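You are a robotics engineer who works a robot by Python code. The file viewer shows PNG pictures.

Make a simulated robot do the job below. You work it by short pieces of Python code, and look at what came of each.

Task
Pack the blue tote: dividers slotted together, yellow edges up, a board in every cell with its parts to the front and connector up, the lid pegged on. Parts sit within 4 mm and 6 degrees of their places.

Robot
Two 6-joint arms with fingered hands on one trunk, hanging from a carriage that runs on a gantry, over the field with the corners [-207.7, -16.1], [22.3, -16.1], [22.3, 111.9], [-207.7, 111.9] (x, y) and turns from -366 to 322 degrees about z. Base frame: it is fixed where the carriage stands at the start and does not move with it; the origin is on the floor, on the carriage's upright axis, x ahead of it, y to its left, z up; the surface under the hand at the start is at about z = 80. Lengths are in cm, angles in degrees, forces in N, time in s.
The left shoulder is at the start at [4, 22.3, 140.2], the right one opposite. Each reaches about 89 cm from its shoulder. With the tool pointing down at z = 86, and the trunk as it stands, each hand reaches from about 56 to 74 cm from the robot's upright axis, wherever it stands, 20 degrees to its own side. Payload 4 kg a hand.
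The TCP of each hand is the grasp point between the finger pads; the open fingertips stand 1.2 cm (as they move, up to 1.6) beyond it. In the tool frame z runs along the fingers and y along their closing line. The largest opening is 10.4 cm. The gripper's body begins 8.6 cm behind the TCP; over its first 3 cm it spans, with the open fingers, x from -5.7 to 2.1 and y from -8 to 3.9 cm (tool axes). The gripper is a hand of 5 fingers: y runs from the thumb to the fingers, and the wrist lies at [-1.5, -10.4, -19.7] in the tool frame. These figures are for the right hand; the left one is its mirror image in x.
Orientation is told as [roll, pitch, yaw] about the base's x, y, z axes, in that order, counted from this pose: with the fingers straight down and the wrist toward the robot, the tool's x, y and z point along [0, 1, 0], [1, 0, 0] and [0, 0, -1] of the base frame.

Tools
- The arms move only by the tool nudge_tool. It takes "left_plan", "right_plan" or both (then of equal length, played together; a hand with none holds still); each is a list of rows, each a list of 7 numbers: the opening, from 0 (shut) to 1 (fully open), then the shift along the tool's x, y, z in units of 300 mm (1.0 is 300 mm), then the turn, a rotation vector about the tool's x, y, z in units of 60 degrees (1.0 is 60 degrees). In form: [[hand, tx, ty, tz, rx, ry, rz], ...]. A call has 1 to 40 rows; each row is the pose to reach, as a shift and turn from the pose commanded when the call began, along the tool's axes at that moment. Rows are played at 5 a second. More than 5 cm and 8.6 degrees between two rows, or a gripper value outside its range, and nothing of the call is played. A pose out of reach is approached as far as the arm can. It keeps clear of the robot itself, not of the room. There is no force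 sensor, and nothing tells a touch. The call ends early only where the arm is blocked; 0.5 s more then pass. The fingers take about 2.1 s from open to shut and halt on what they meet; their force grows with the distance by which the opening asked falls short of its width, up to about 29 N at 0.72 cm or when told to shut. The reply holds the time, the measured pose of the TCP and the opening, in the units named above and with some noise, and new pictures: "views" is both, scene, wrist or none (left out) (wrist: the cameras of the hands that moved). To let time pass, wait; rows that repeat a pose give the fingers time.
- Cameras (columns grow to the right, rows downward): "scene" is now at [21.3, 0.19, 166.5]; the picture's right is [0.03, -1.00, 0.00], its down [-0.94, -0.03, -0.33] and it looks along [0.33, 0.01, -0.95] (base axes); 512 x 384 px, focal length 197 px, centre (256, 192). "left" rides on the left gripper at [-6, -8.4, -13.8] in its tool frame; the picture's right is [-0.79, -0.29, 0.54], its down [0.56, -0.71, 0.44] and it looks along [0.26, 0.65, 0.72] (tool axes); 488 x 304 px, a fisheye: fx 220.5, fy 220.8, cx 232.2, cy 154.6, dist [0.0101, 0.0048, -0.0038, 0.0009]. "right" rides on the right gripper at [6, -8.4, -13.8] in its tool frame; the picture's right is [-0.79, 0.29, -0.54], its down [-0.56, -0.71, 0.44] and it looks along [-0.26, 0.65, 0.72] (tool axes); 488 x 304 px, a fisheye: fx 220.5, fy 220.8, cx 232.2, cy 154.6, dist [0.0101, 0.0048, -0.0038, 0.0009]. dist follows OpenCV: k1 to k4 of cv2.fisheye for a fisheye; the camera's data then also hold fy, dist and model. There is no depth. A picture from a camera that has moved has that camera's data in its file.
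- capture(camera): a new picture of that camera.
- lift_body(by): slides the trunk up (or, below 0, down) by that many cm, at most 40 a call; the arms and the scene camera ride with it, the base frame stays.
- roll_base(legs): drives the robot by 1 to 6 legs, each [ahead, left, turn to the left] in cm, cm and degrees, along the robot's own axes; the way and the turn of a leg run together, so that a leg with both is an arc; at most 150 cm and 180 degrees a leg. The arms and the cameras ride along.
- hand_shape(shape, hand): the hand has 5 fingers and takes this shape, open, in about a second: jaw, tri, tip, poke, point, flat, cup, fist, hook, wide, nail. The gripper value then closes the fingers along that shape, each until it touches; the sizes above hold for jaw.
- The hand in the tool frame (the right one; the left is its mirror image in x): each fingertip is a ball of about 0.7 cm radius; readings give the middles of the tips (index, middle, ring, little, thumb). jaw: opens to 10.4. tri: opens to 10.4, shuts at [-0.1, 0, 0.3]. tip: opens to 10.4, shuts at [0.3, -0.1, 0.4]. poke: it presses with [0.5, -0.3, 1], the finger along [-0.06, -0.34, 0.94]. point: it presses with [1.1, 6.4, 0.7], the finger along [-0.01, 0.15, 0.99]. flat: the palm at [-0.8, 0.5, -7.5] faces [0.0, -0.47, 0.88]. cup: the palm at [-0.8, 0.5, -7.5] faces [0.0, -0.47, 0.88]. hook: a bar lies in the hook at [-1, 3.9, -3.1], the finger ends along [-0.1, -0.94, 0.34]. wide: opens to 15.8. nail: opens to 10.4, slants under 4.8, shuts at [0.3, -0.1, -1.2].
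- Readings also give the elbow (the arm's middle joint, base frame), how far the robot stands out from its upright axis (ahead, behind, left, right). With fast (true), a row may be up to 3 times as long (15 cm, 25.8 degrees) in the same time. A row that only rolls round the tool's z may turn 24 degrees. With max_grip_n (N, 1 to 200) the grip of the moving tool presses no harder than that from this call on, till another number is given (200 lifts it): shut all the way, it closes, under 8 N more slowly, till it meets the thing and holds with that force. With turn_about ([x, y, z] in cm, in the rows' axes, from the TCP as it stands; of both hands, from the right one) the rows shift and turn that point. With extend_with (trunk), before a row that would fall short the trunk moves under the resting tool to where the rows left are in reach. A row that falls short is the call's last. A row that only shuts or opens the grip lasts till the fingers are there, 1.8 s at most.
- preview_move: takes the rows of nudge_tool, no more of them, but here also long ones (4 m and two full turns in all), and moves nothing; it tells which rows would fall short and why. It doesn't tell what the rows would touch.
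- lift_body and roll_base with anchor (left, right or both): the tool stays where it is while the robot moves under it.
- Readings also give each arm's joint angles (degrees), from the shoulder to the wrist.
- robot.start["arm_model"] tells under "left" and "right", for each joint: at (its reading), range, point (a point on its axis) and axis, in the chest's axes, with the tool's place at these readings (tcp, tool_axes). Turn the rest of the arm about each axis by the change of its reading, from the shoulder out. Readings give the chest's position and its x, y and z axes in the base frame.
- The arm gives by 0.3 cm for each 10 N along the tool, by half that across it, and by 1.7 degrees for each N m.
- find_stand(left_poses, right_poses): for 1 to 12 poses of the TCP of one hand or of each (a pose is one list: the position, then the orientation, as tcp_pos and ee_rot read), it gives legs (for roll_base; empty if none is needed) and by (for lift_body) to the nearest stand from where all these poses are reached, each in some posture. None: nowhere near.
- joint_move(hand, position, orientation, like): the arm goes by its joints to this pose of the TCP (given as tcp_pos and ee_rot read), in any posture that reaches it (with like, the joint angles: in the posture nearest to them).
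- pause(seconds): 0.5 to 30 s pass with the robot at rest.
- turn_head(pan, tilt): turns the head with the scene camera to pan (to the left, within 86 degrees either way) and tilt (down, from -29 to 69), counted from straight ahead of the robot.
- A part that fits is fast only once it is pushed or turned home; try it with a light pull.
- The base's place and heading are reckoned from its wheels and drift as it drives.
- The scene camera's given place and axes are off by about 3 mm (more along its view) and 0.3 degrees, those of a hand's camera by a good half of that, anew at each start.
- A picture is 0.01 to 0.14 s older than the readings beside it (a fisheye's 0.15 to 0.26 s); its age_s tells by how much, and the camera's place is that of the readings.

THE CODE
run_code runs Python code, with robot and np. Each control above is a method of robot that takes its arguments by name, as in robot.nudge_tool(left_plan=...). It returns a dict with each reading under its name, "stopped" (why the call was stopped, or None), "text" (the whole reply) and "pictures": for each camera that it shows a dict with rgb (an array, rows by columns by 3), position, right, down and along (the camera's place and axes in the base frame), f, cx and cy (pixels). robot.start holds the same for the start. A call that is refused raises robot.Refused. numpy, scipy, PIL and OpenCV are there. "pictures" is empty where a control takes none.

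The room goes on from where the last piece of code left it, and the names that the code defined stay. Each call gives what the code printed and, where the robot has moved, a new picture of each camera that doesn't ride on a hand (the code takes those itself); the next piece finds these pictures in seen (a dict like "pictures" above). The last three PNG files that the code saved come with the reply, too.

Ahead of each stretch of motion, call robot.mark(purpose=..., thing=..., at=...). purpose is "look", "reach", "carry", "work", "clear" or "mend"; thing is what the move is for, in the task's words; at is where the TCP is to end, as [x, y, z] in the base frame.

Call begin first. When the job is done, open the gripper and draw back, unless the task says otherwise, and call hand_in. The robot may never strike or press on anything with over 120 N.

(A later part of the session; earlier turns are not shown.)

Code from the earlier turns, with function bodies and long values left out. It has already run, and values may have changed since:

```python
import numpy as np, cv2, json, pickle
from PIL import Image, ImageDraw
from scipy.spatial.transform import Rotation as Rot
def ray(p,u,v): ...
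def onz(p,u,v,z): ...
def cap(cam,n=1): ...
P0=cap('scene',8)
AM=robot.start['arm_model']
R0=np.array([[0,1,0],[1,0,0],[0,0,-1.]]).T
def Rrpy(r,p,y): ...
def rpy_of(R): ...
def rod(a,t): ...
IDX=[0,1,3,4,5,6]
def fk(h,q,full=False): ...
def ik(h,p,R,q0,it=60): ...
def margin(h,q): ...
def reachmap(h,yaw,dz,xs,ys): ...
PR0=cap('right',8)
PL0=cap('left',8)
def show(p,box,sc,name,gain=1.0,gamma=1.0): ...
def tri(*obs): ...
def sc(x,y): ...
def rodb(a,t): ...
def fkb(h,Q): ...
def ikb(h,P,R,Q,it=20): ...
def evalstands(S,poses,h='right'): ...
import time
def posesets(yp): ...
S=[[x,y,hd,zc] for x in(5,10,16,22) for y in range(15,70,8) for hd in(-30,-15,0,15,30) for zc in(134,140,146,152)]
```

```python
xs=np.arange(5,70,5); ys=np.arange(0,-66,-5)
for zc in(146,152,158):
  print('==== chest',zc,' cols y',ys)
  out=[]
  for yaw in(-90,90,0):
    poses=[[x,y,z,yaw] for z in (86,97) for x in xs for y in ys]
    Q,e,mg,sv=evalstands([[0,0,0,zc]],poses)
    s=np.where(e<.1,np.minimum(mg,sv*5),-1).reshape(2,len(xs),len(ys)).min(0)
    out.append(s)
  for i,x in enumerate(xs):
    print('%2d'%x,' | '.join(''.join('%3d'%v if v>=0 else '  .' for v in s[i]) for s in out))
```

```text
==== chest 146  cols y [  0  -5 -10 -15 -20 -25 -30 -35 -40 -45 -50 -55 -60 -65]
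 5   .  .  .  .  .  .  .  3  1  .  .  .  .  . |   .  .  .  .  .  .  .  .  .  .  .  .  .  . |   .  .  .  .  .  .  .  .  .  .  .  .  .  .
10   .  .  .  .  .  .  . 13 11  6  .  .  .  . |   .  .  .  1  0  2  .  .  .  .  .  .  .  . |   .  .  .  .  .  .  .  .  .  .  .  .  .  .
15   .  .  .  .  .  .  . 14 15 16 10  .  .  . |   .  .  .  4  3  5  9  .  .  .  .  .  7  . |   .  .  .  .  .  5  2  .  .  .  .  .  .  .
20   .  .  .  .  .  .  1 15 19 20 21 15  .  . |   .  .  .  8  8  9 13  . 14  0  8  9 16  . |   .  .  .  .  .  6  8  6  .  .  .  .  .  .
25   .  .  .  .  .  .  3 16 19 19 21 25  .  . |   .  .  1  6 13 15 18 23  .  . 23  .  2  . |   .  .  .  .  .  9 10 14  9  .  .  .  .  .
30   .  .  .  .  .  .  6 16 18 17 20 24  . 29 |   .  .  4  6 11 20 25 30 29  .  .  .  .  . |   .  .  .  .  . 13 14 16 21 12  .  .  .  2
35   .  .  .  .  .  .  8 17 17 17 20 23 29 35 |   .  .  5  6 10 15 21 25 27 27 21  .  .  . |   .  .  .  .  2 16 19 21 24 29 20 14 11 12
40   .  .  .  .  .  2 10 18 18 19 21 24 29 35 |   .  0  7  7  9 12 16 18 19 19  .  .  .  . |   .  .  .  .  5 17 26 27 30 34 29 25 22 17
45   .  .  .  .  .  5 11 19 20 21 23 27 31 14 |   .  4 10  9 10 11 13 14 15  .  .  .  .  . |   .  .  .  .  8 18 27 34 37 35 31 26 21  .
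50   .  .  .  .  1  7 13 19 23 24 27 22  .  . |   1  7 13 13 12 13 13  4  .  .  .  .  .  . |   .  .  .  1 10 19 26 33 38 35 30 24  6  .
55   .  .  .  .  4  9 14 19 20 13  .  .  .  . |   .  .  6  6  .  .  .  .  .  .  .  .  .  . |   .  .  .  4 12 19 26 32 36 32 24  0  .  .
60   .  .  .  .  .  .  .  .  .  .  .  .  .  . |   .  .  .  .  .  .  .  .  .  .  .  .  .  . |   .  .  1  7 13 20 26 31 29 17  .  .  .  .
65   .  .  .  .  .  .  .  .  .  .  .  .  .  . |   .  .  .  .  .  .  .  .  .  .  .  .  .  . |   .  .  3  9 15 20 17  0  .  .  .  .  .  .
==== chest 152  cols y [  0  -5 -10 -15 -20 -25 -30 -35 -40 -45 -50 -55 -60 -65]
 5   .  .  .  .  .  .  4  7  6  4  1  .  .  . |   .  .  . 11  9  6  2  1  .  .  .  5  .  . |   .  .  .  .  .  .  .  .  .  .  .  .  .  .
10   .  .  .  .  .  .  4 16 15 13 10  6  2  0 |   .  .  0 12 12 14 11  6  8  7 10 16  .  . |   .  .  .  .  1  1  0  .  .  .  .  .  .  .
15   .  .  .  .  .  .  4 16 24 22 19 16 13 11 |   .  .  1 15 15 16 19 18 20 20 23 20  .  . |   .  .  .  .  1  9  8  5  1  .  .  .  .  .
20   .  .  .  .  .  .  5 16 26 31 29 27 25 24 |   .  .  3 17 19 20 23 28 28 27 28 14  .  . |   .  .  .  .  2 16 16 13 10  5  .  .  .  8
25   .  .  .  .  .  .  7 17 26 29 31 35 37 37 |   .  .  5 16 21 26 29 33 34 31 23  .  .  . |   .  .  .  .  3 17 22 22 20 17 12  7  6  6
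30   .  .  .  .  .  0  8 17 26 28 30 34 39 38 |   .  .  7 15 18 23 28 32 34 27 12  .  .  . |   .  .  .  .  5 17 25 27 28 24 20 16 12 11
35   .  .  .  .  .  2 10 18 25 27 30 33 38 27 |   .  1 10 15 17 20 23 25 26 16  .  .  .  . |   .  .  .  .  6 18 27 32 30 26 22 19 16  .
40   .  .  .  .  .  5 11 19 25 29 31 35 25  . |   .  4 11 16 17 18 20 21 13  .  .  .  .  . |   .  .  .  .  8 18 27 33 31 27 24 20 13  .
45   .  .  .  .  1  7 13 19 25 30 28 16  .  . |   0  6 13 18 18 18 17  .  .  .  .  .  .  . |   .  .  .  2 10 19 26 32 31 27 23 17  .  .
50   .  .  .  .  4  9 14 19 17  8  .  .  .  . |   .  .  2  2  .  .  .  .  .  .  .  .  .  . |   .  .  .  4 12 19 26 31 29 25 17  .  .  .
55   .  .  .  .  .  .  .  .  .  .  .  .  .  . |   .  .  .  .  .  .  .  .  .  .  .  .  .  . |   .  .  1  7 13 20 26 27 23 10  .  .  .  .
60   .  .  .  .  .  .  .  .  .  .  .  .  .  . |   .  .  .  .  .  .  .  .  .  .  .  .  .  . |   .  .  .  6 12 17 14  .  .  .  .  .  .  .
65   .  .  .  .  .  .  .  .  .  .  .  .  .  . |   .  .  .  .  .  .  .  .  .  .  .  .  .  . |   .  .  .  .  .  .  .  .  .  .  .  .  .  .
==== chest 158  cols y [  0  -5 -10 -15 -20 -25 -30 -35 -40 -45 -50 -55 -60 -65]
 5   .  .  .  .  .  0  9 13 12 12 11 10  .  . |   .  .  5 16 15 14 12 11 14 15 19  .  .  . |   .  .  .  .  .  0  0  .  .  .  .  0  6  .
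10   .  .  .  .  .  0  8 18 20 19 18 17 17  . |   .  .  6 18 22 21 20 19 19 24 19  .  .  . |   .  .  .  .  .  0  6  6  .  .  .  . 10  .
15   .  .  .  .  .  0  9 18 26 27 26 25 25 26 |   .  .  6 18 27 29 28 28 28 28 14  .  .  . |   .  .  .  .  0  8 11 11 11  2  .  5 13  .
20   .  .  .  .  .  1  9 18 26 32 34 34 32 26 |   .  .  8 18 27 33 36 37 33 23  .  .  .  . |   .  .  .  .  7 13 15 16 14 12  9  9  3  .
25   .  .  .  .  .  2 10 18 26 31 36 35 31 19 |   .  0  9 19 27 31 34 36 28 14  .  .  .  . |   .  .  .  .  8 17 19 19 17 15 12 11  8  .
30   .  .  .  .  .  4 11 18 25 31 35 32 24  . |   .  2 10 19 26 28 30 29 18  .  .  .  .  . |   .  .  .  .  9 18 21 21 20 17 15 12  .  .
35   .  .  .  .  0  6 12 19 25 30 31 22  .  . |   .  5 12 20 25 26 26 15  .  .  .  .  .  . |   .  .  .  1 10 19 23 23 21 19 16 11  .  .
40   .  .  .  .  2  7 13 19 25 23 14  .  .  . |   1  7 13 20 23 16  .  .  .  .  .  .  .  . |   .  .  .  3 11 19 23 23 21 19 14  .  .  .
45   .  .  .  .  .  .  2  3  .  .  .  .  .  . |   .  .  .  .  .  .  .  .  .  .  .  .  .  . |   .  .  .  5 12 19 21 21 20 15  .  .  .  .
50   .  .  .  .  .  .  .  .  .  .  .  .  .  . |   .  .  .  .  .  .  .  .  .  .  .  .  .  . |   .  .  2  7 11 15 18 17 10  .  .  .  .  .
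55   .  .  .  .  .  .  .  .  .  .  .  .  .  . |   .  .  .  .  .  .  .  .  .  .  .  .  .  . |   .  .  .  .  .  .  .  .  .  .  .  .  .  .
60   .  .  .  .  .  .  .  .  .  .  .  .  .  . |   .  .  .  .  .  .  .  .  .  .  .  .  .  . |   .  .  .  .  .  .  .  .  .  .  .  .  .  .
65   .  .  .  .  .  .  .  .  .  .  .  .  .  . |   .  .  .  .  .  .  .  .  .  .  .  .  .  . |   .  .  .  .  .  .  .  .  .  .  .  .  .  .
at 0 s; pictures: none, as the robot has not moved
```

```python
L=[]
for z in(87,97):
    for x,y in((30.7,-5),(30.7,4),(39.3,4),(39.3,-5)): L.append([x,y,z,-90])
    for x,y in((47.9,4),(47.9,-5),(39.3,1)): L.append([x,y,z,90])
    for x,y in((63.8,4),(63.8,-16),(73.8,4),(73.8,-16)): L.append([x,y,z,-90])
L+=[[39,-26,85,-90],[39,-26,95,-90],[35,0,85,0],[35,0,96,0]]
S=[[x,y,hd,zc] for x in(16,19,22) for y in range(20,50,3) for hd in(-20,-10,0,5,10,15,20,30) for zc in(143,146,149,152,155)]
Q,e,mg,sv=evalstands(S,L)
ok=(e<.1); score=np.where(ok,np.minimum(mg,sv*5),-e-1)
o=np.argsort(-(score.min(1)+0.05*score.mean(1)))[:10]
for i in o: print(S[i],ok[i].sum(),score[i].min().round(1),score[i].round(0))
i=o[0]
for l,q,m_,s_ in zip(L,Q[i],mg[i],sv[i]): print(l,q.round(0),m_.round(0),s_.round(1))
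```

```text
[22, 32, 5, 152] 25 -1.3 [19.  9. 10. 24. 42. 41. 31. 16. 38. 18. 10. 10.  0.  3. 24. 27. 32. 17. 14. 29. 17. 36. 32. 14. -1.  1.]
[22, 35, 0, 149] 25 -1.8 [19. 11. 12. 27. 35. 37. 34. 15. 38. 17. 10. 11.  4.  5. 23. 26. 29. 19. 13. 28. 15. 36. 34. 15. 14. -2.]
[22, 32, 0, 152] 24 -1.8 [22.  8.  8. 22. 35. 37. 37. 13. 34. 14. -2. 14. -1.  1. 21. 29. 37. 22. 10. 31. 13. 34. 38. 23. 15.  5.]
[16, 32, 10, 149] 25 -2.0 [21.  9. 12. 28. 43. 39. 31. 21. 42. 19. -2. 14.  1.  7. 23. 26. 25. 13. 18. 24. 23. 34. 30.  8.  7.  1.]
[16, 29, 15, 152] 24 -2.2 [21.  7. 11. 25. 41. 37. 29. 22. 42. 10. -2. 13. -2.  6. 25. 28. 27. 14. 19. 26. 24. 34. 29. 10.  5.  3.]
[19, 32, 10, 152] 24 -2.3 [20. 10. 13. 27. 43. 38. 30. 20. 41. 20. -2. 11.  2.  7. 25. 28. 29. 14. 19. 28. 22. 36. 30. 11. -2.  1.]
[19, 32, 5, 149] 25 -2.4 [20.  7.  9. 25. 38. 42. 32. 16. 38. 18.  8. 13. -2.  2. 24. 25. 28. 18. 14. 25. 17. 33. 32. 13. 13.  1.]
[22, 35, 5, 152] 23 -2.6 [19. 14. 15. 29. 43. 39. 31. 19. 41. 21. -2.  9.  8. 10. 23. 29. 30. 14. 18. 31. 20. 38. 33. 13. -2. -3.]
[19, 35, 5, 149] 24 -2.7 [20. 12. 14. 30. 40. 39. 32. 20. 41. 21. -1. 11.  6. 10. 24. 27. 26. 14. 19. 27. 21. 36. 32. 10.  8. -3.]
[19, 35, 0, 149] 25 -2.9 [23. 11. 12. 27. 32. 34. 39. 16. 37. 14. -3. 17.  4.  6. 26. 30. 33. 22. 14. 29. 16. 34. 39. 23. 18.  4.]
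[30.7, -5, 87, -90] [-47.   0.   0.  95. -43. -61. 121.] 19.0 8.1
[30.7, 4, 87, -90] [-46. -14.   0.  93. -58. -59. 122.] 9.0 7.7
[39.3, 4, 87, -90] [-34. -13.   0.  91. -53. -67. 114.] 10.0 8.6
[39.3, -5, 87, -90] [-35.   1.   0.  93. -39. -68. 114.] 24.0 9.0
[47.9, 4, 87, 90] [-21.  23.   0.  96.  61. -73. -94.] 42.0 9.0
[47.9, -5, 87, 90] [ -20.   35.    0.   87.   76.  -71. -102.] 44.0 8.2
[39.3, 1, 87, 90] [-35.  30.   0. 101.  68. -64. -97.] 31.0 7.8
[63.8, 4, 87, -90] [  4.  -7.   0.  62. -45. -76. 111.] 16.0 9.3
[63.8, -16, 87, -90] [  5.  15.   0.  58. -24. -68. 104.] 38.0 8.9
[73.8, 4, 87, -90] [ 26.  -5.   0.  32. -44. -70. 118.] 18.0 5.0
[73.8, -16, 87, -90] [ 32.  13.   0.  16. -33. -53. 110.] 14.0 2.0
[30.7, -5, 97, -90] [-56.  -0.   0. 118. -39. -71. 111.] 10.0 8.5
[30.7, 4, 97, -90] [-55. -23.   0. 116. -57. -62. 105.] 0.0 7.6
[39.3, 4, 97, -90] [-40. -20.   0. 113. -54. -74.  99.] 3.0 8.5
[39.3, -5, 97, -90] [-42.   1.   0. 116. -36. -81. 104.] 24.0 9.0
[47.9, 4, 97, 90] [-29.  36.   0. 117.  67. -73. -77.] 27.0 7.2
[47.9, -5, 97, 90] [-33.  54.   0. 108.  87. -61. -87.] 33.0 6.4
[39.3, 1, 97, 90] [-49.  51.   0. 123.  74. -52. -80.] 17.0 5.6
[63.8, 4, 97, -90] [  1.  -9.   0.  85. -46. -90.  97.] 14.0 11.1
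[63.8, -16, 97, -90] [ -1.  20.   0.  84. -17. -86.  97.] 29.0 10.3
[73.8, 4, 97, -90] [ 18.  -6.   0.  63. -42. -88. 101.] 17.0 9.7
[73.8, -16, 97, -90] [ 19.  16.   0.  59. -22. -79.  94.] 36.0 8.9
[39, -26, 85, -90] [-34.  29.   0.  76. -14. -52. 119.] 32.0 8.3
[39, -26, 95, -90] [-52.  45.   0. 102.  -3. -65. 129.] 14.0 7.3
[35, 0, 85, 0] [-51.  10.   0.  91. -25.  -4.  39.] 15.0 0.0
[35, 0, 96, 0] [-65.  15.   0. 116. -23. -16.  41.] 1.0 2.2
at 0 s; pictures: none, as the robot has not moved
```

```python
A=[];T=[]
for i in range(6):
    r=robot.capture(camera='right'); p=r['pictures']['right']; A.append(np.r_[p['position'],p['along'],p['right']])
    if i==0: print(r.keys()); print(r['text'])
np.set_printoptions(precision=4)
print(np.array(A))
np.set_printoptions(precision=2)
show(PR0,(130,0,330,100),6,'a.png',1.2,.9)
show(P0,(240,0,360,125),8,'b.png',1.2,.9)
import inspect
print([m for m in dir(robot) if not m.startswith('_')])
```

```text
dict_keys(['stopped', 'text', 'taken', 'pictures'])
taken
[[ 45.54   -25.66   118.68     0.6479  -0.259   -0.7164   0.2877  -0.7876   0.5448]
 [ 45.54   -25.66   118.68     0.6479  -0.259   -0.7164   0.2877  -0.7876   0.5448]
 [ 45.54   -25.66   118.68     0.6479  -0.259   -0.7164   0.2877  -0.7876   0.5448]
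 [ 45.54   -25.66   118.68     0.6479  -0.259   -0.7164   0.2877  -0.7876   0.5448]
 [ 45.54   -25.66   118.68     0.6479  -0.259   -0.7164   0.2877  -0.7876   0.5448]
 [ 45.54   -25.66   118.68     0.6479  -0.259   -0.7164   0.2877  -0.7876   0.5448]]
['Refused', 'start']
at 0 s; pictures: a.png, b.png
```

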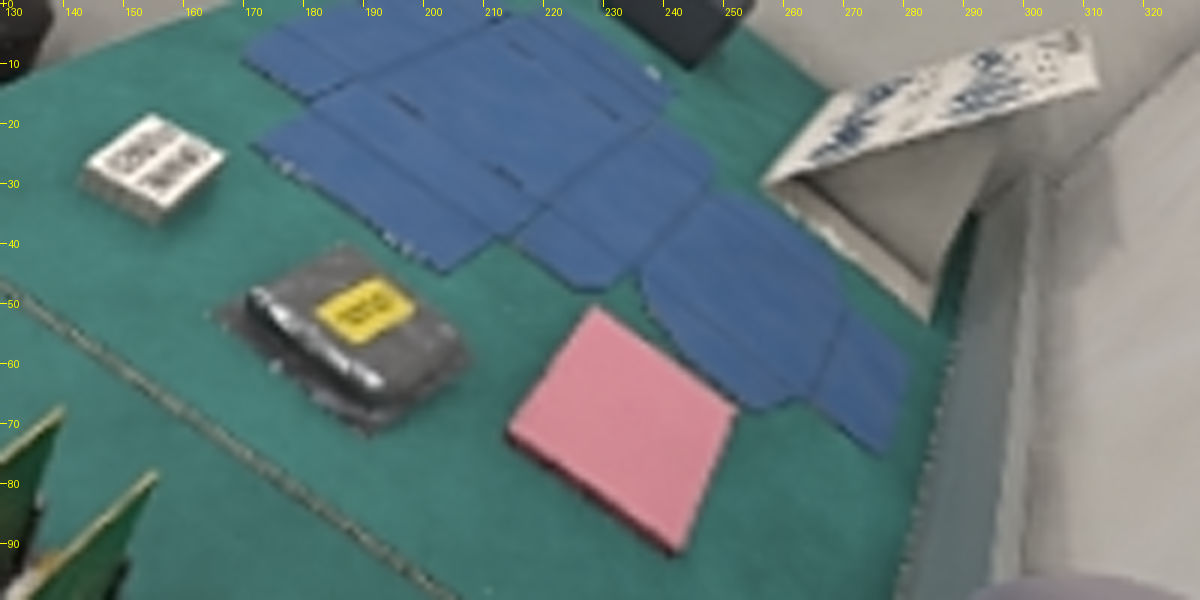

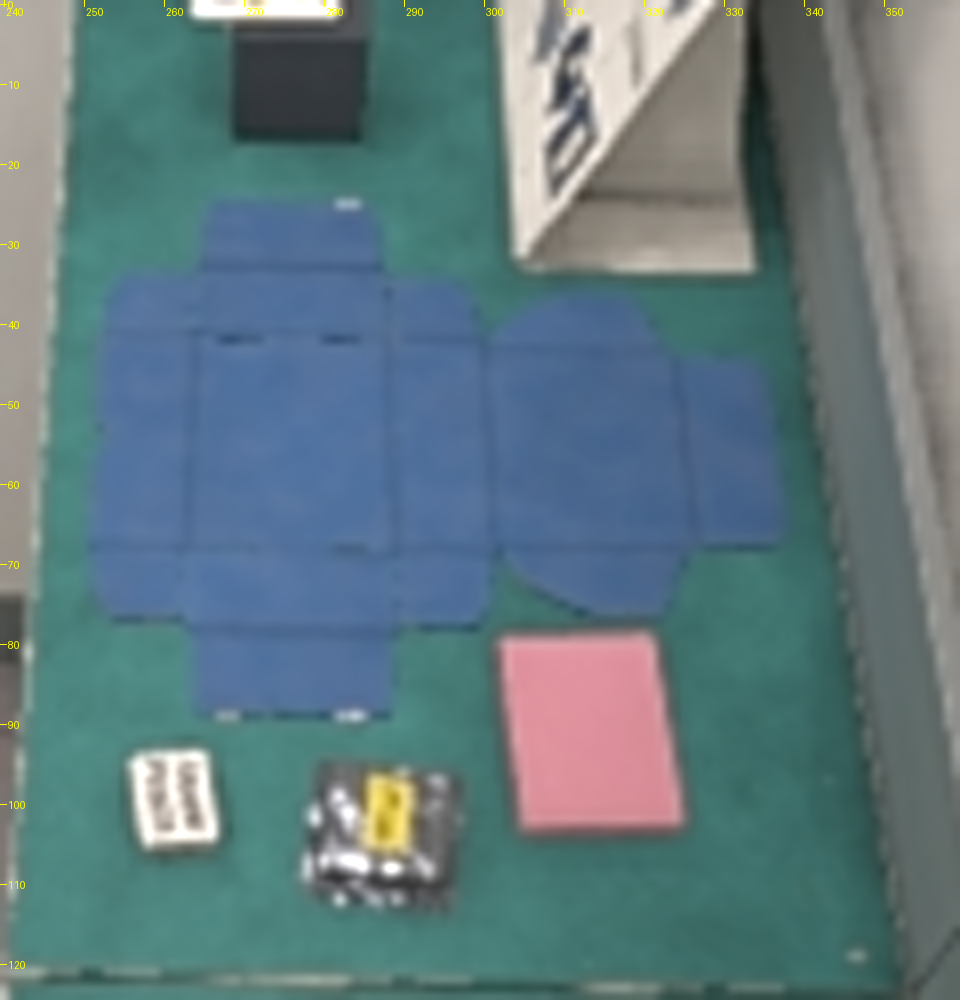

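```python
LOG={}
def brief(r,h='right'):
    print('t',r.get('time'),'stopped',r.get('stopped'),'pos',r.get(h+'_tcp_pos'),'rot',r.get(h+'_ee_rot'),'gap',r.get(h+'_finger_gap'),'base',r.get('robot x, y, heading'),'chest',r.get('chest position'))
robot.mark(purpose='reach',thing='long divider',at=[39.3,-16,85.3])
r=robot.lift_body(by=10); brief(r)
LOG['up_r']=cap('right',6); LOG['up_l']=cap('left',6); LOG['up_s']=cap('scene',6)
r=robot.roll_base(legs=[[2,35,0]]); brief(r); print(r['text'])
LOG['A0_r']=cap('right',8); LOG['A0_s']=cap('scene',8)
for k in('A0_r','A0_s'): print({a:b for a,b in LOG[k].items() if a not in('rgb','fl')})
show(LOG['A0_r'],(0,0,488,304),2,'a.png',1.2,.9)
```

```text
t 1.8 stopped None pos [53.99, -31.5, 114.91] rot [-0.1, -0.1, 0.0] gap 10.38 base [0.28, 0.39, 0.1] chest [0.12, -0.03, 150.04]
t 4.3 stopped None pos [55.95, 3.4, 114.96] rot [0.0, 0.0, 0.3] gap 10.38 base [1.75, 34.95, 0.6] chest [1.91, 34.59, 149.93]
time: 4.3
left_tcp_pos: [60.87, 77.42, 117.3]
left_ee_rot: [0.1, 0.0, 0.3]
left_finger_gap: 10.41
left_shape: jaw
left_fingertips: [[-1.17, 5.81, 0.34], [0.98, 5.84, 0.38], [3.09, 6.0, -0.06], [5.52, 5.54, -1.8], [0.01, -5.93, 0.19]]
left_joint angles: [26.6, 25.9, 0.0, 94.0, 25.6, -83.2, 1.8]
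left_elbow: [22.24, 71.99, 123.46]
right_tcp_pos: [55.95, 3.4, 114.96]
right_ee_rot: [0.0, 0.0, 0.3]
right_finger_gap: 10.38
right_shape: jaw
right_fingertips: [[1.02, 5.8, 0.21], [-1.03, 5.81, 0.39], [-3.11, 5.95, 0.02], [-5.5, 5.59, -1.77], [-0.07, -5.89, 0.2]]
right_joint angles: [16.9, 9.7, 0.0, 110.1, 9.1, -89.7, 3.3]
right_elbow: [18.63, 6.6, 118.22]
trunk travel left (down, up): [-67.3, 12.7]
robot x, y, heading: [1.75, 34.95, 0.6]
stands out: [66.8, 9.4, 48.7, 37.8]
chest position: [1.91, 34.59, 149.93]
chest axes: [[1.0, 0.0047, 0.0], [-0.0047, 1.0, 0.0001], [0.0, -0.0001, 1.0]]
head pan, tilt: [2.0, 70.9]
{'position': array([ 47.55,   9.19, 128.84]), 'right': array([ 0.29, -0.79,  0.54]), 'down': array([-0.7 , -0.56, -0.44]), 'along': array([ 0.65, -0.25, -0.72]), 'f': 220.5, 'cx': 232.2, 'cy': 154.6, 'fy': 220.8, 'dist': array([ 0.01,  0.  , -0.  ,  0.  ]), 'model': 'fisheye', 'age_s': 0.226}
{'position': array([ 23.11,  34.86, 176.29]), 'right': array([ 0.04, -1.  , -0.  ]), 'down': array([-0.94, -0.04, -0.33]), 'along': array([ 0.33,  0.01, -0.95]), 'f': 197.4, 'cx': 256.0, 'cy': 192.0, 'age_s': 0.026}
at 4 s; pictures: scene, a.png
```

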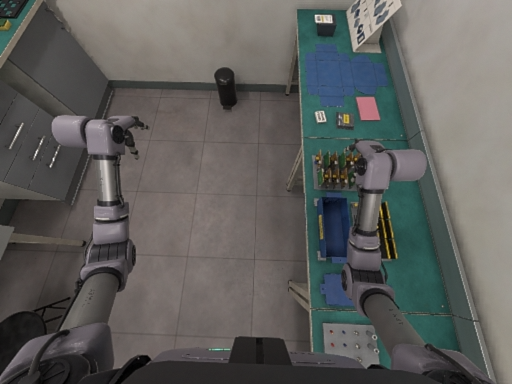

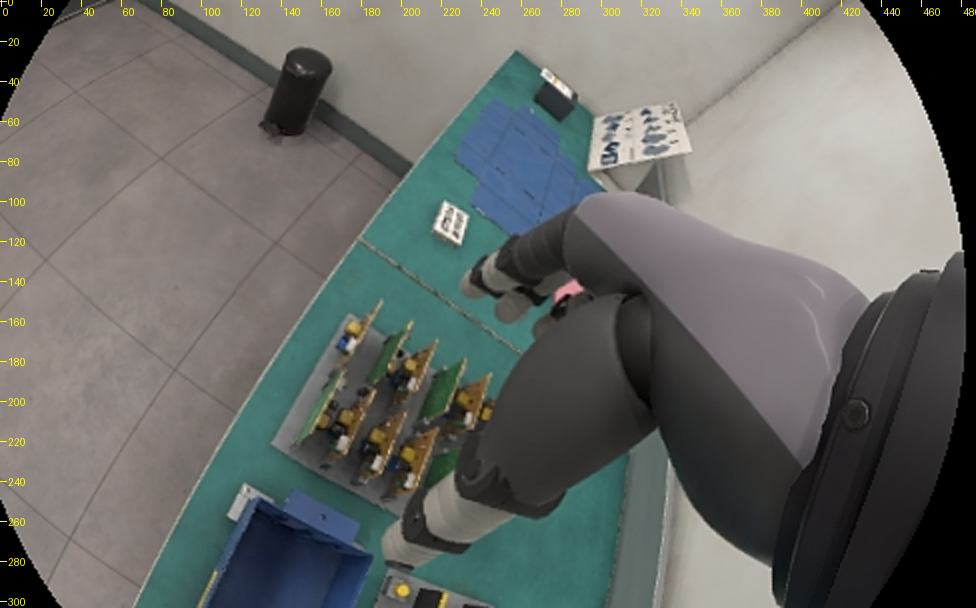

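```python
show(LOG['A0_s'],(300,140,410,320),7,'a.png',1.3,.9)
show(LOG['A0_r'],(90,140,270,304),6,'b.png',1.3,.8)
r=robot.hand_shape(shape='tri',hand='right'); brief(r); print(r['right_fingertips'])
LOG['A1_r']=cap('right',6)
show(LOG['A1_r'],(0,0,488,304),2,'c.png',1.2,.9)
```

```text
t 5.2 stopped None pos [55.94, 3.42, 114.96] rot [0.0, 0.0, 0.3] gap 10.38 base [1.75, 35.0, 0.6] chest [1.91, 34.63, 149.93]
[[1.02, 5.8, 0.21], [-1.03, 5.81, 0.39], [-2.54, -0.79, -5.13], [-4.14, -0.95, -5.68], [-0.07, -5.89, 0.2]]
at 5 s; pictures: scene, a.png, b.png, c.png
```

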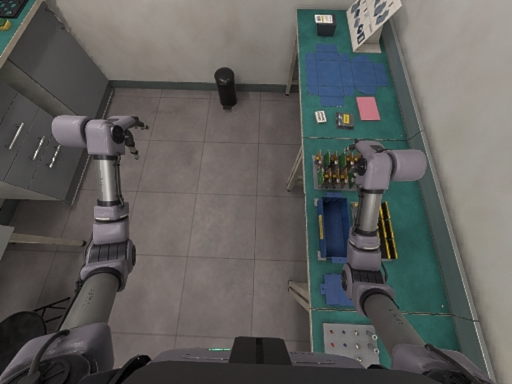

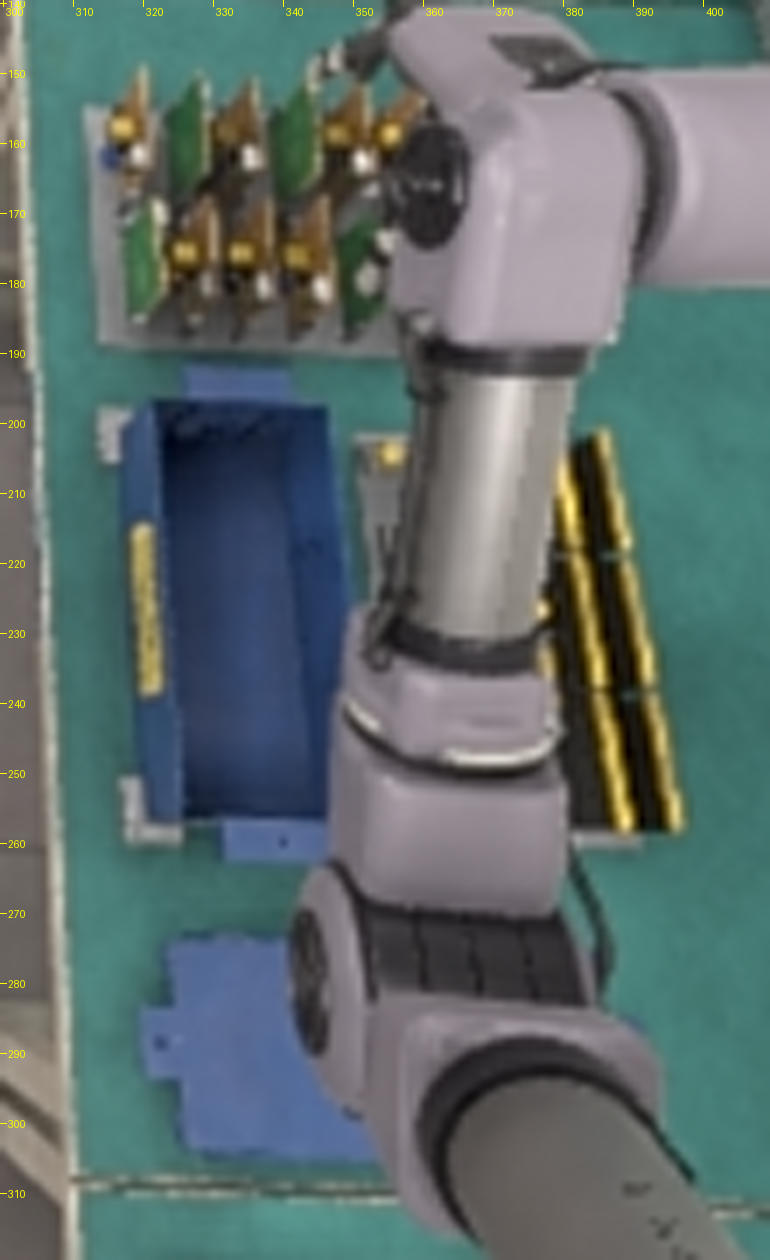

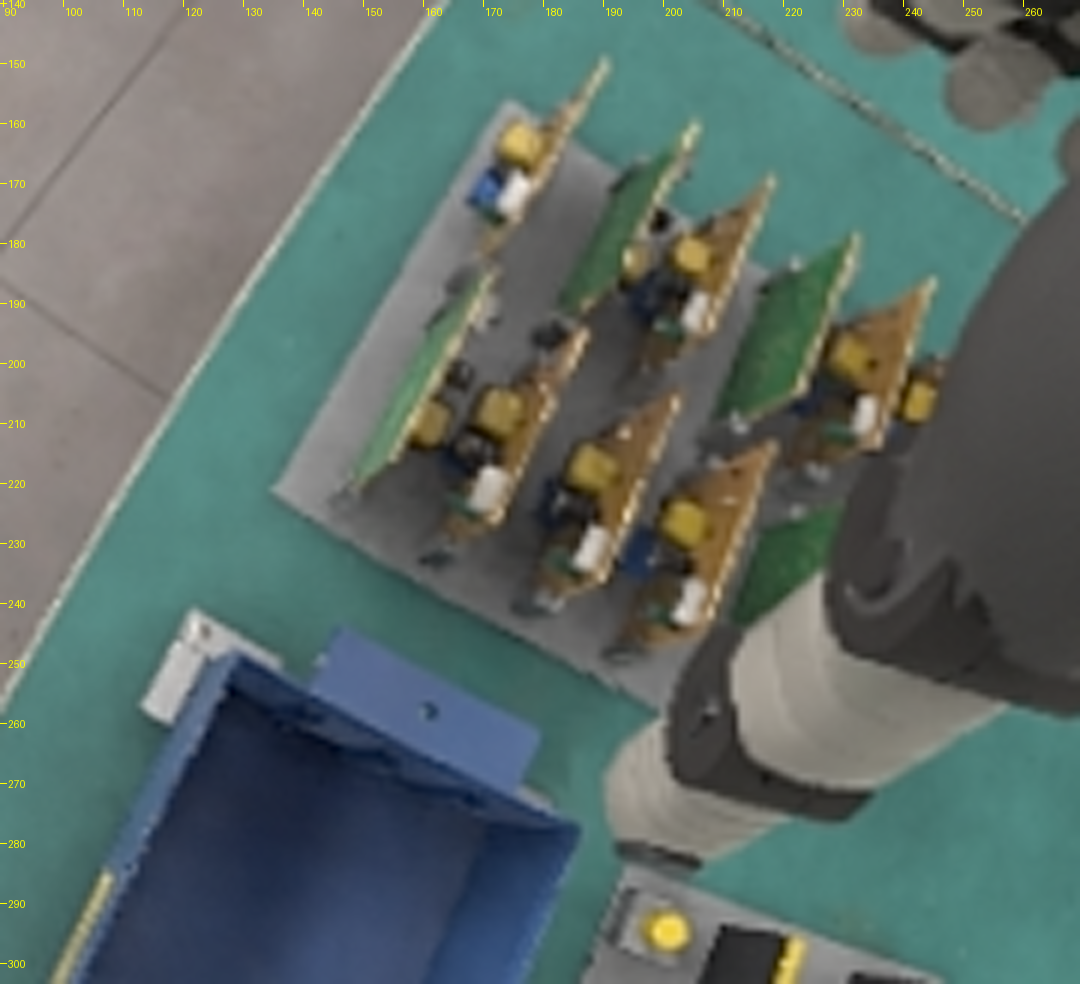

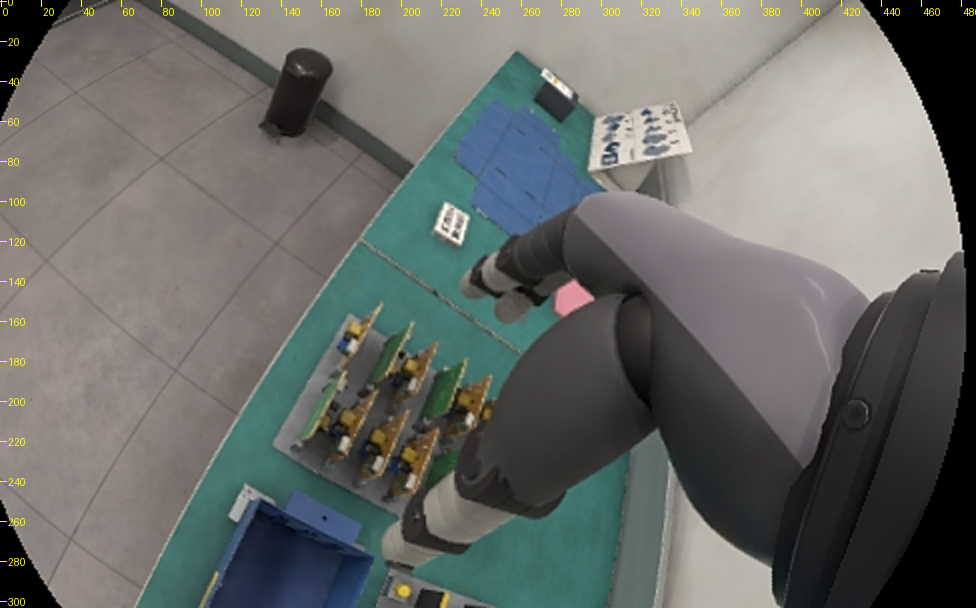

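```python
from scipy.interpolate import PchipInterpolator
def camR(p):
    M=np.array([p['right'],p['down'],p['along']]).T; U,S_,Vt=np.linalg.svd(M); return U@Vt
Rt0=np.array(AM['right']['tool_axes']).T; U,S_,Vt=np.linalg.svd(Rt0); Rt0=U@Vt
pt0=np.array([54.0,-31.54,104.93])
RC=Rt0.T@camR(PR0); TC=Rt0.T@(PR0['position']-pt0)   # given camera in tool frame
print(RC,TC)
def handpose(p):
    R=camR(p)@RC.T; return np.array(p['position'])-R@TC,R
def meas():
    p=robot.capture(camera='right')['pictures']['right']; return handpose(p)
ST={}
ST['p'],ST['R']=meas(); ST['g']=1.0
print(ST['p'],rpy_of(ST['R']))
def Y(yaw,tx=0,ty=0):
    # yaw about base z, then small turns about the tool's own x and y
    return Rrpy(0,0,yaw)@Rot.from_rotvec(np.radians([tx,ty,0])).as_matrix()
def plan(wps,v=4.0,w=7.5,ease=True):
    """wps: list of (pos,R,opening or None[,speed]); smooth path, returns absolute row poses"""
    P=[ST['p']];RV=[np.zeros(3)];G=[ST['g']];V=[]
    for wp in wps:
        P.append(np.array(wp[0],float))
        rv=Rot.from_matrix(ST['R'].T@wp[1]).as_rotvec(); a=np.linalg.norm(rv)
        if a>1e-6:
            alt=rv*(1-2*np.pi/a)
            if np.linalg.norm(alt-RV[-1])<np.linalg.norm(rv-RV[-1]): rv=alt
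        RV.append(rv); G.append(G[-1] if wp[2] is None else wp[2]); V.append(wp[3] if len(wp)>3 else v)
    P=np.array(P);RV=np.array(RV);G=np.array(G)
    d=[max(np.linalg.norm(P[i+1]-P[i])/V[i],np.degrees(np.linalg.norm(RV[i+1]-RV[i]))/w,.3) for i in range(len(V))]
    t=np.r_[0,np.cumsum(d)]
    f=PchipInterpolator(t,np.c_[P,RV,G],axis=0)
    n=max(1,int(np.ceil(t[-1]+(1 if ease and t[-1]>1.5 else 0))))
    while True:
        s=np.arange(0,n+1)/n
        if ease and n>=3:
            vel=np.ones(n); vel[0]=.55; vel[-1]=.45; s=np.r_[0,np.cumsum(vel)]/vel.sum()
        X=f(s*t[-1])
        dp=np.linalg.norm(np.diff(X[:,:3],axis=0),axis=1).max()
        Rs=Rot.from_rotvec(X[:,3:6]); da=np.degrees((Rs[:-1].inv()*Rs[1:]).magnitude()).max()
        if dp<4.9 and da<8.45: break
        n+=1
    return X[1:]
def rows_of(X):
    return [[float(np.clip(x[6],0,1))]+list(map(float,ST['R'].T@(x[:3]-ST['p'])/30))+list(map(float,np.degrees(x[3:6])/60)) for x in X]
def preview(wps,**k):
    rows=rows_of(plan(wps,**k)); r=robot.preview_move(right_plan=rows); print(len(rows),'rows:',r['text']); return r
LAST={}
def go(wps,v=4.0,w=7.5,hold=0,ease=True,**kw):
    X=plan(wps,v,w,ease)
    X=np.vstack([X]+[X[-1:]]*hold)
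    assert len(X)<=40,len(X)
    r=robot.nudge_tool(right_plan=rows_of(X),views='none',**kw)
    LAST['r']=r
    ST['p'],ST['R'],ST['g']=X[-1,:3].copy(),ST['R']@Rot.from_rotvec(X[-1,3:6]).as_matrix(),float(X[-1,6])
    p,R=meas()
    print('t',r['time'],'rows',len(X),'stopped',r['stopped'],'| at',p,rpy_of(R),'err',p-ST['p'],np.degrees(Rot.from_matrix(R@ST['R'].T).as_rotvec()),'gap',r['right_finger_gap'],'chest',r['chest position'][2])
    if r['stopped']: print(r['text'][:600])
    return r
KF=np.array([[220.5,0,232.2],[0,220.8,154.6],[0,0,1]]); DF=np.array([0.0101,0.0048,-0.0038,0.0009])
def proj(p,X):
    X=np.atleast_2d(np.array(X,float)); c=(X-p['position'])@np.array([p['right'],p['down'],p['along']]).T
    if 'dist' in p:
        rr=np.hypot(c[:,0],c[:,1])+1e-12; th=np.arctan2(rr,c[:,2]); k=p['dist']
        td=th*(1+k[0]*th**2+k[1]*th**4+k[2]*th**6+k[3]*th**8)
        return np.c_[p['cx']+p['f']*td*c[:,0]/rr,p['cy']+p['fy']*td*c[:,1]/rr]
    return np.c_[p['cx']+p['f']*c[:,0]/c[:,2],p['cy']+p['f']*c[:,1]/c[:,2]]
def fakecam(pos,R):
    p={k:PR0[k] for k in('f','fy','cx','cy','dist','model')}; M=R@RC
    p.update(position=np.array(pos)+R@TC,right=M[:,0],down=M[:,1],along=M[:,2]); return p
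pts=[[52.3,5.6,88.4],[52.3,-6.1,88.4],[52.3,0,81],[43.6,-6,86],[35,-6,86],[26.3,-6,88.4],[26.3,5.6,88.4],[52,-16,86],[26.5,-16,86]]
for pos,yaw in(([46,-3,106],-30),([41,-6,102],-55),([39.3,-12,96],-80),([39.3,-16,90],-90)):
    print(pos,yaw,proj(fakecam(pos,Y(yaw)),pts).round(0).tolist())
preview([([46,-3,106],Y(-30),.4),([41,-7,101],Y(-60),.2),([39.3,-16,92],Y(-90),.16),([39.3,-16,85],Y(-90),.16)])
```

```text
[[-0.79 -0.56 -0.26]
 [ 0.29 -0.71  0.65]
 [-0.54  0.44  0.72]] [  5.88  -8.46 -13.75]
[ 56.01   3.41 115.08] [0.07 0.05 0.26]
[46, -3, 106] -30 [[104.0, 185.0], [179.0, 191.0], [134.0, 201.0], [178.0, 248.0], [184.0, 301.0], [200.0, 356.0], [120.0, 370.0], [224.0, 199.0], [245.0, 334.0]]
[41, -6, 102] -55 [[54.0, 175.0], [136.0, 151.0], [94.0, 182.0], [157.0, 213.0], [187.0, 267.0], [226.0, 318.0], [157.0, 369.0], [188.0, 144.0], [260.0, 276.0]]
[39.3, -12, 96] -80 [[-22.0, 255.0], [58.0, 169.0], [33.0, 226.0], [118.0, 237.0], [183.0, 286.0], [253.0, 323.0], [208.0, 408.0], [124.0, 128.0], [269.0, 254.0]]
[39.3, -16, 90] -90 [[-58.0, 350.0], [2.0, 214.0], [2.0, 283.0], [108.0, 290.0], [207.0, 330.0], [296.0, 348.0], [262.0, 446.0], [88.0, 131.0], [296.0, 260.0]]
18 rows: every row is in reach
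right fingertips at the last pose, as now bent (base frame): [[40.4, -22.0, 84.6], [38.3, -22.1, 84.5], [36.7, -15.4, 90.0], [35.1, -15.2, 90.6], [39.3, -10.3, 84.6]]
at 5 s; pictures: scene
```

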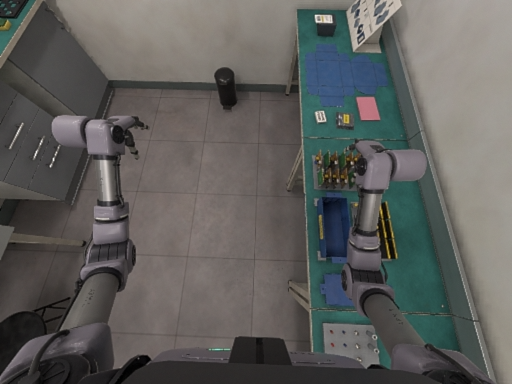

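```python
robot.mark(purpose='reach',thing='long divider',at=[39.3,-16,85.3])
r=go([([45,-2,104],Y(-30),.16)])
print(r['right_fingertips'])
LOG['W1']=cap('right',10); LOG['W1s']=cap('scene',6); LOG['W1l']=cap('left',6)
show(LOG['W1'],(0,0,488,304),2,'a.png',1.2,.9)
show(LOG['W1'],(60,130,240,304),6,'b.png',1.6,.8)
```

```text
t 6.9 rows 6 stopped None | at [ 45.3  -2.3 104.1] [  0.28  -0.25 -30.01] err [ 0.3 -0.3  0.1] [ 0.12 -0.36 -0.01] gap 2.46 chest 149.93
[[0.79, 1.98, 0.49], [-0.99, 1.99, 0.52], [-2.62, -0.67, -5.5], [-4.14, -1.03, -6.3], [-0.07, -2.1, 0.29]]
at 7 s; pictures: scene, a.png, b.png
```

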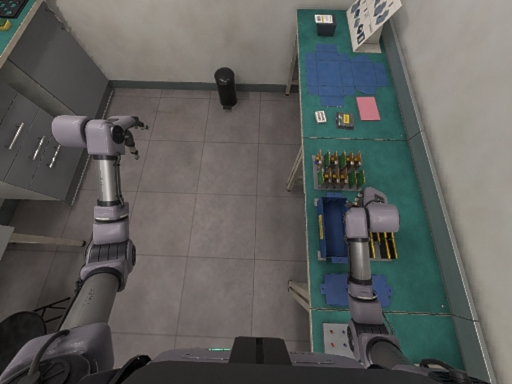

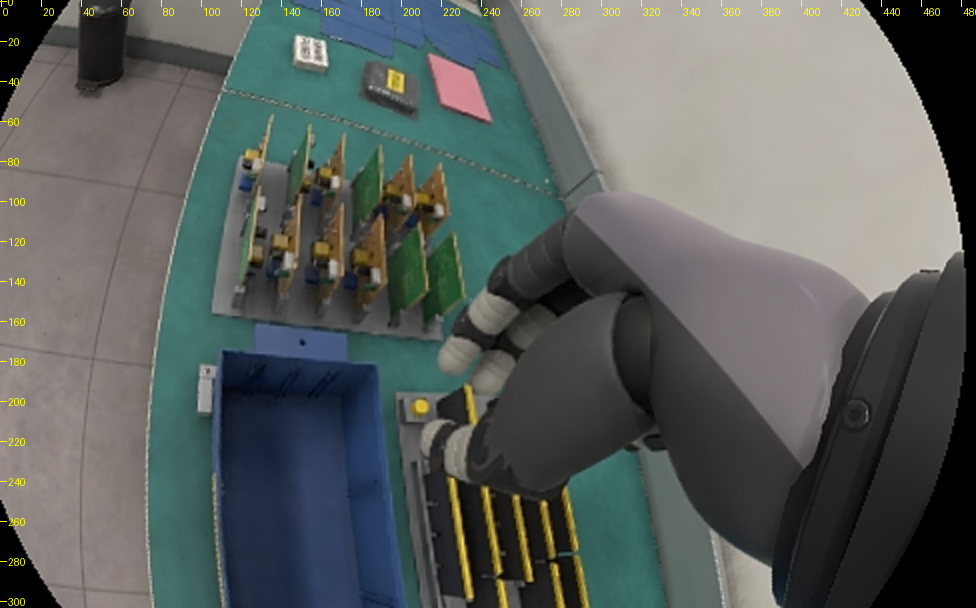

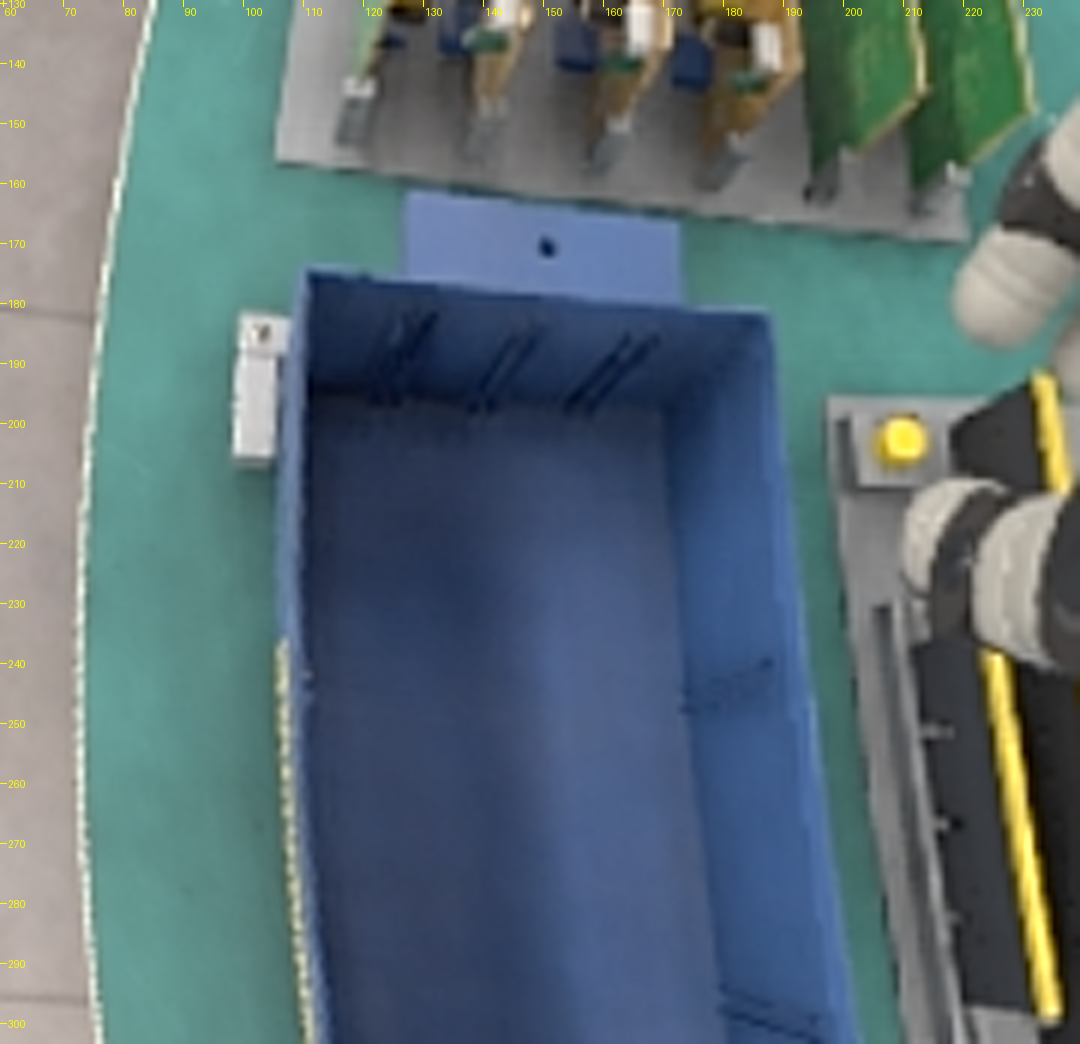

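```python
print(handpose(LOG['W1'])[0],rpy_of(handpose(LOG['W1'])[1]), meas()[0], r['right_tcp_pos'], r['right_ee_rot'])
r=go([([41,-6.5,99],Y(-60),.16)])
print(r['right_fingertips'],r['right_tcp_pos'])
LOG['W2']=cap('right',10); LOG['W2s']=cap('scene',6); LOG['W2l']=cap('left',6)
print(handpose(LOG['W2'])[0])
show(LOG['W2'],(0,0,488,304),2,'a.png',1.2,.9)
show(LOG['W2'],(20,120,220,304),6,'b.png',1.6,.8)
```

```text
[ 45.3   -2.29 104.1 ] [  0.28  -0.25 -30.  ] [ 45.3   -2.29 104.1 ] [45.0, -2.22, 104.07] [0.1, -0.3, -30.1]
t 8.8 rows 5 stopped None | at [41.39 -6.43 98.87] [  0.11   0.13 -60.09] err [ 0.39  0.07 -0.13] [ 0.17 -0.03 -0.09] gap 1.56 chest 149.93
[[0.71, 1.6, 0.46], [-1.01, 1.48, 0.42], [-2.62, -0.67, -5.5], [-4.14, -1.03, -6.3], [-0.03, -1.66, 0.38]] [41.08, -6.57, 98.76]
[41.39 -6.43 98.87]
at 9 s; pictures: scene, a.png, b.png
```

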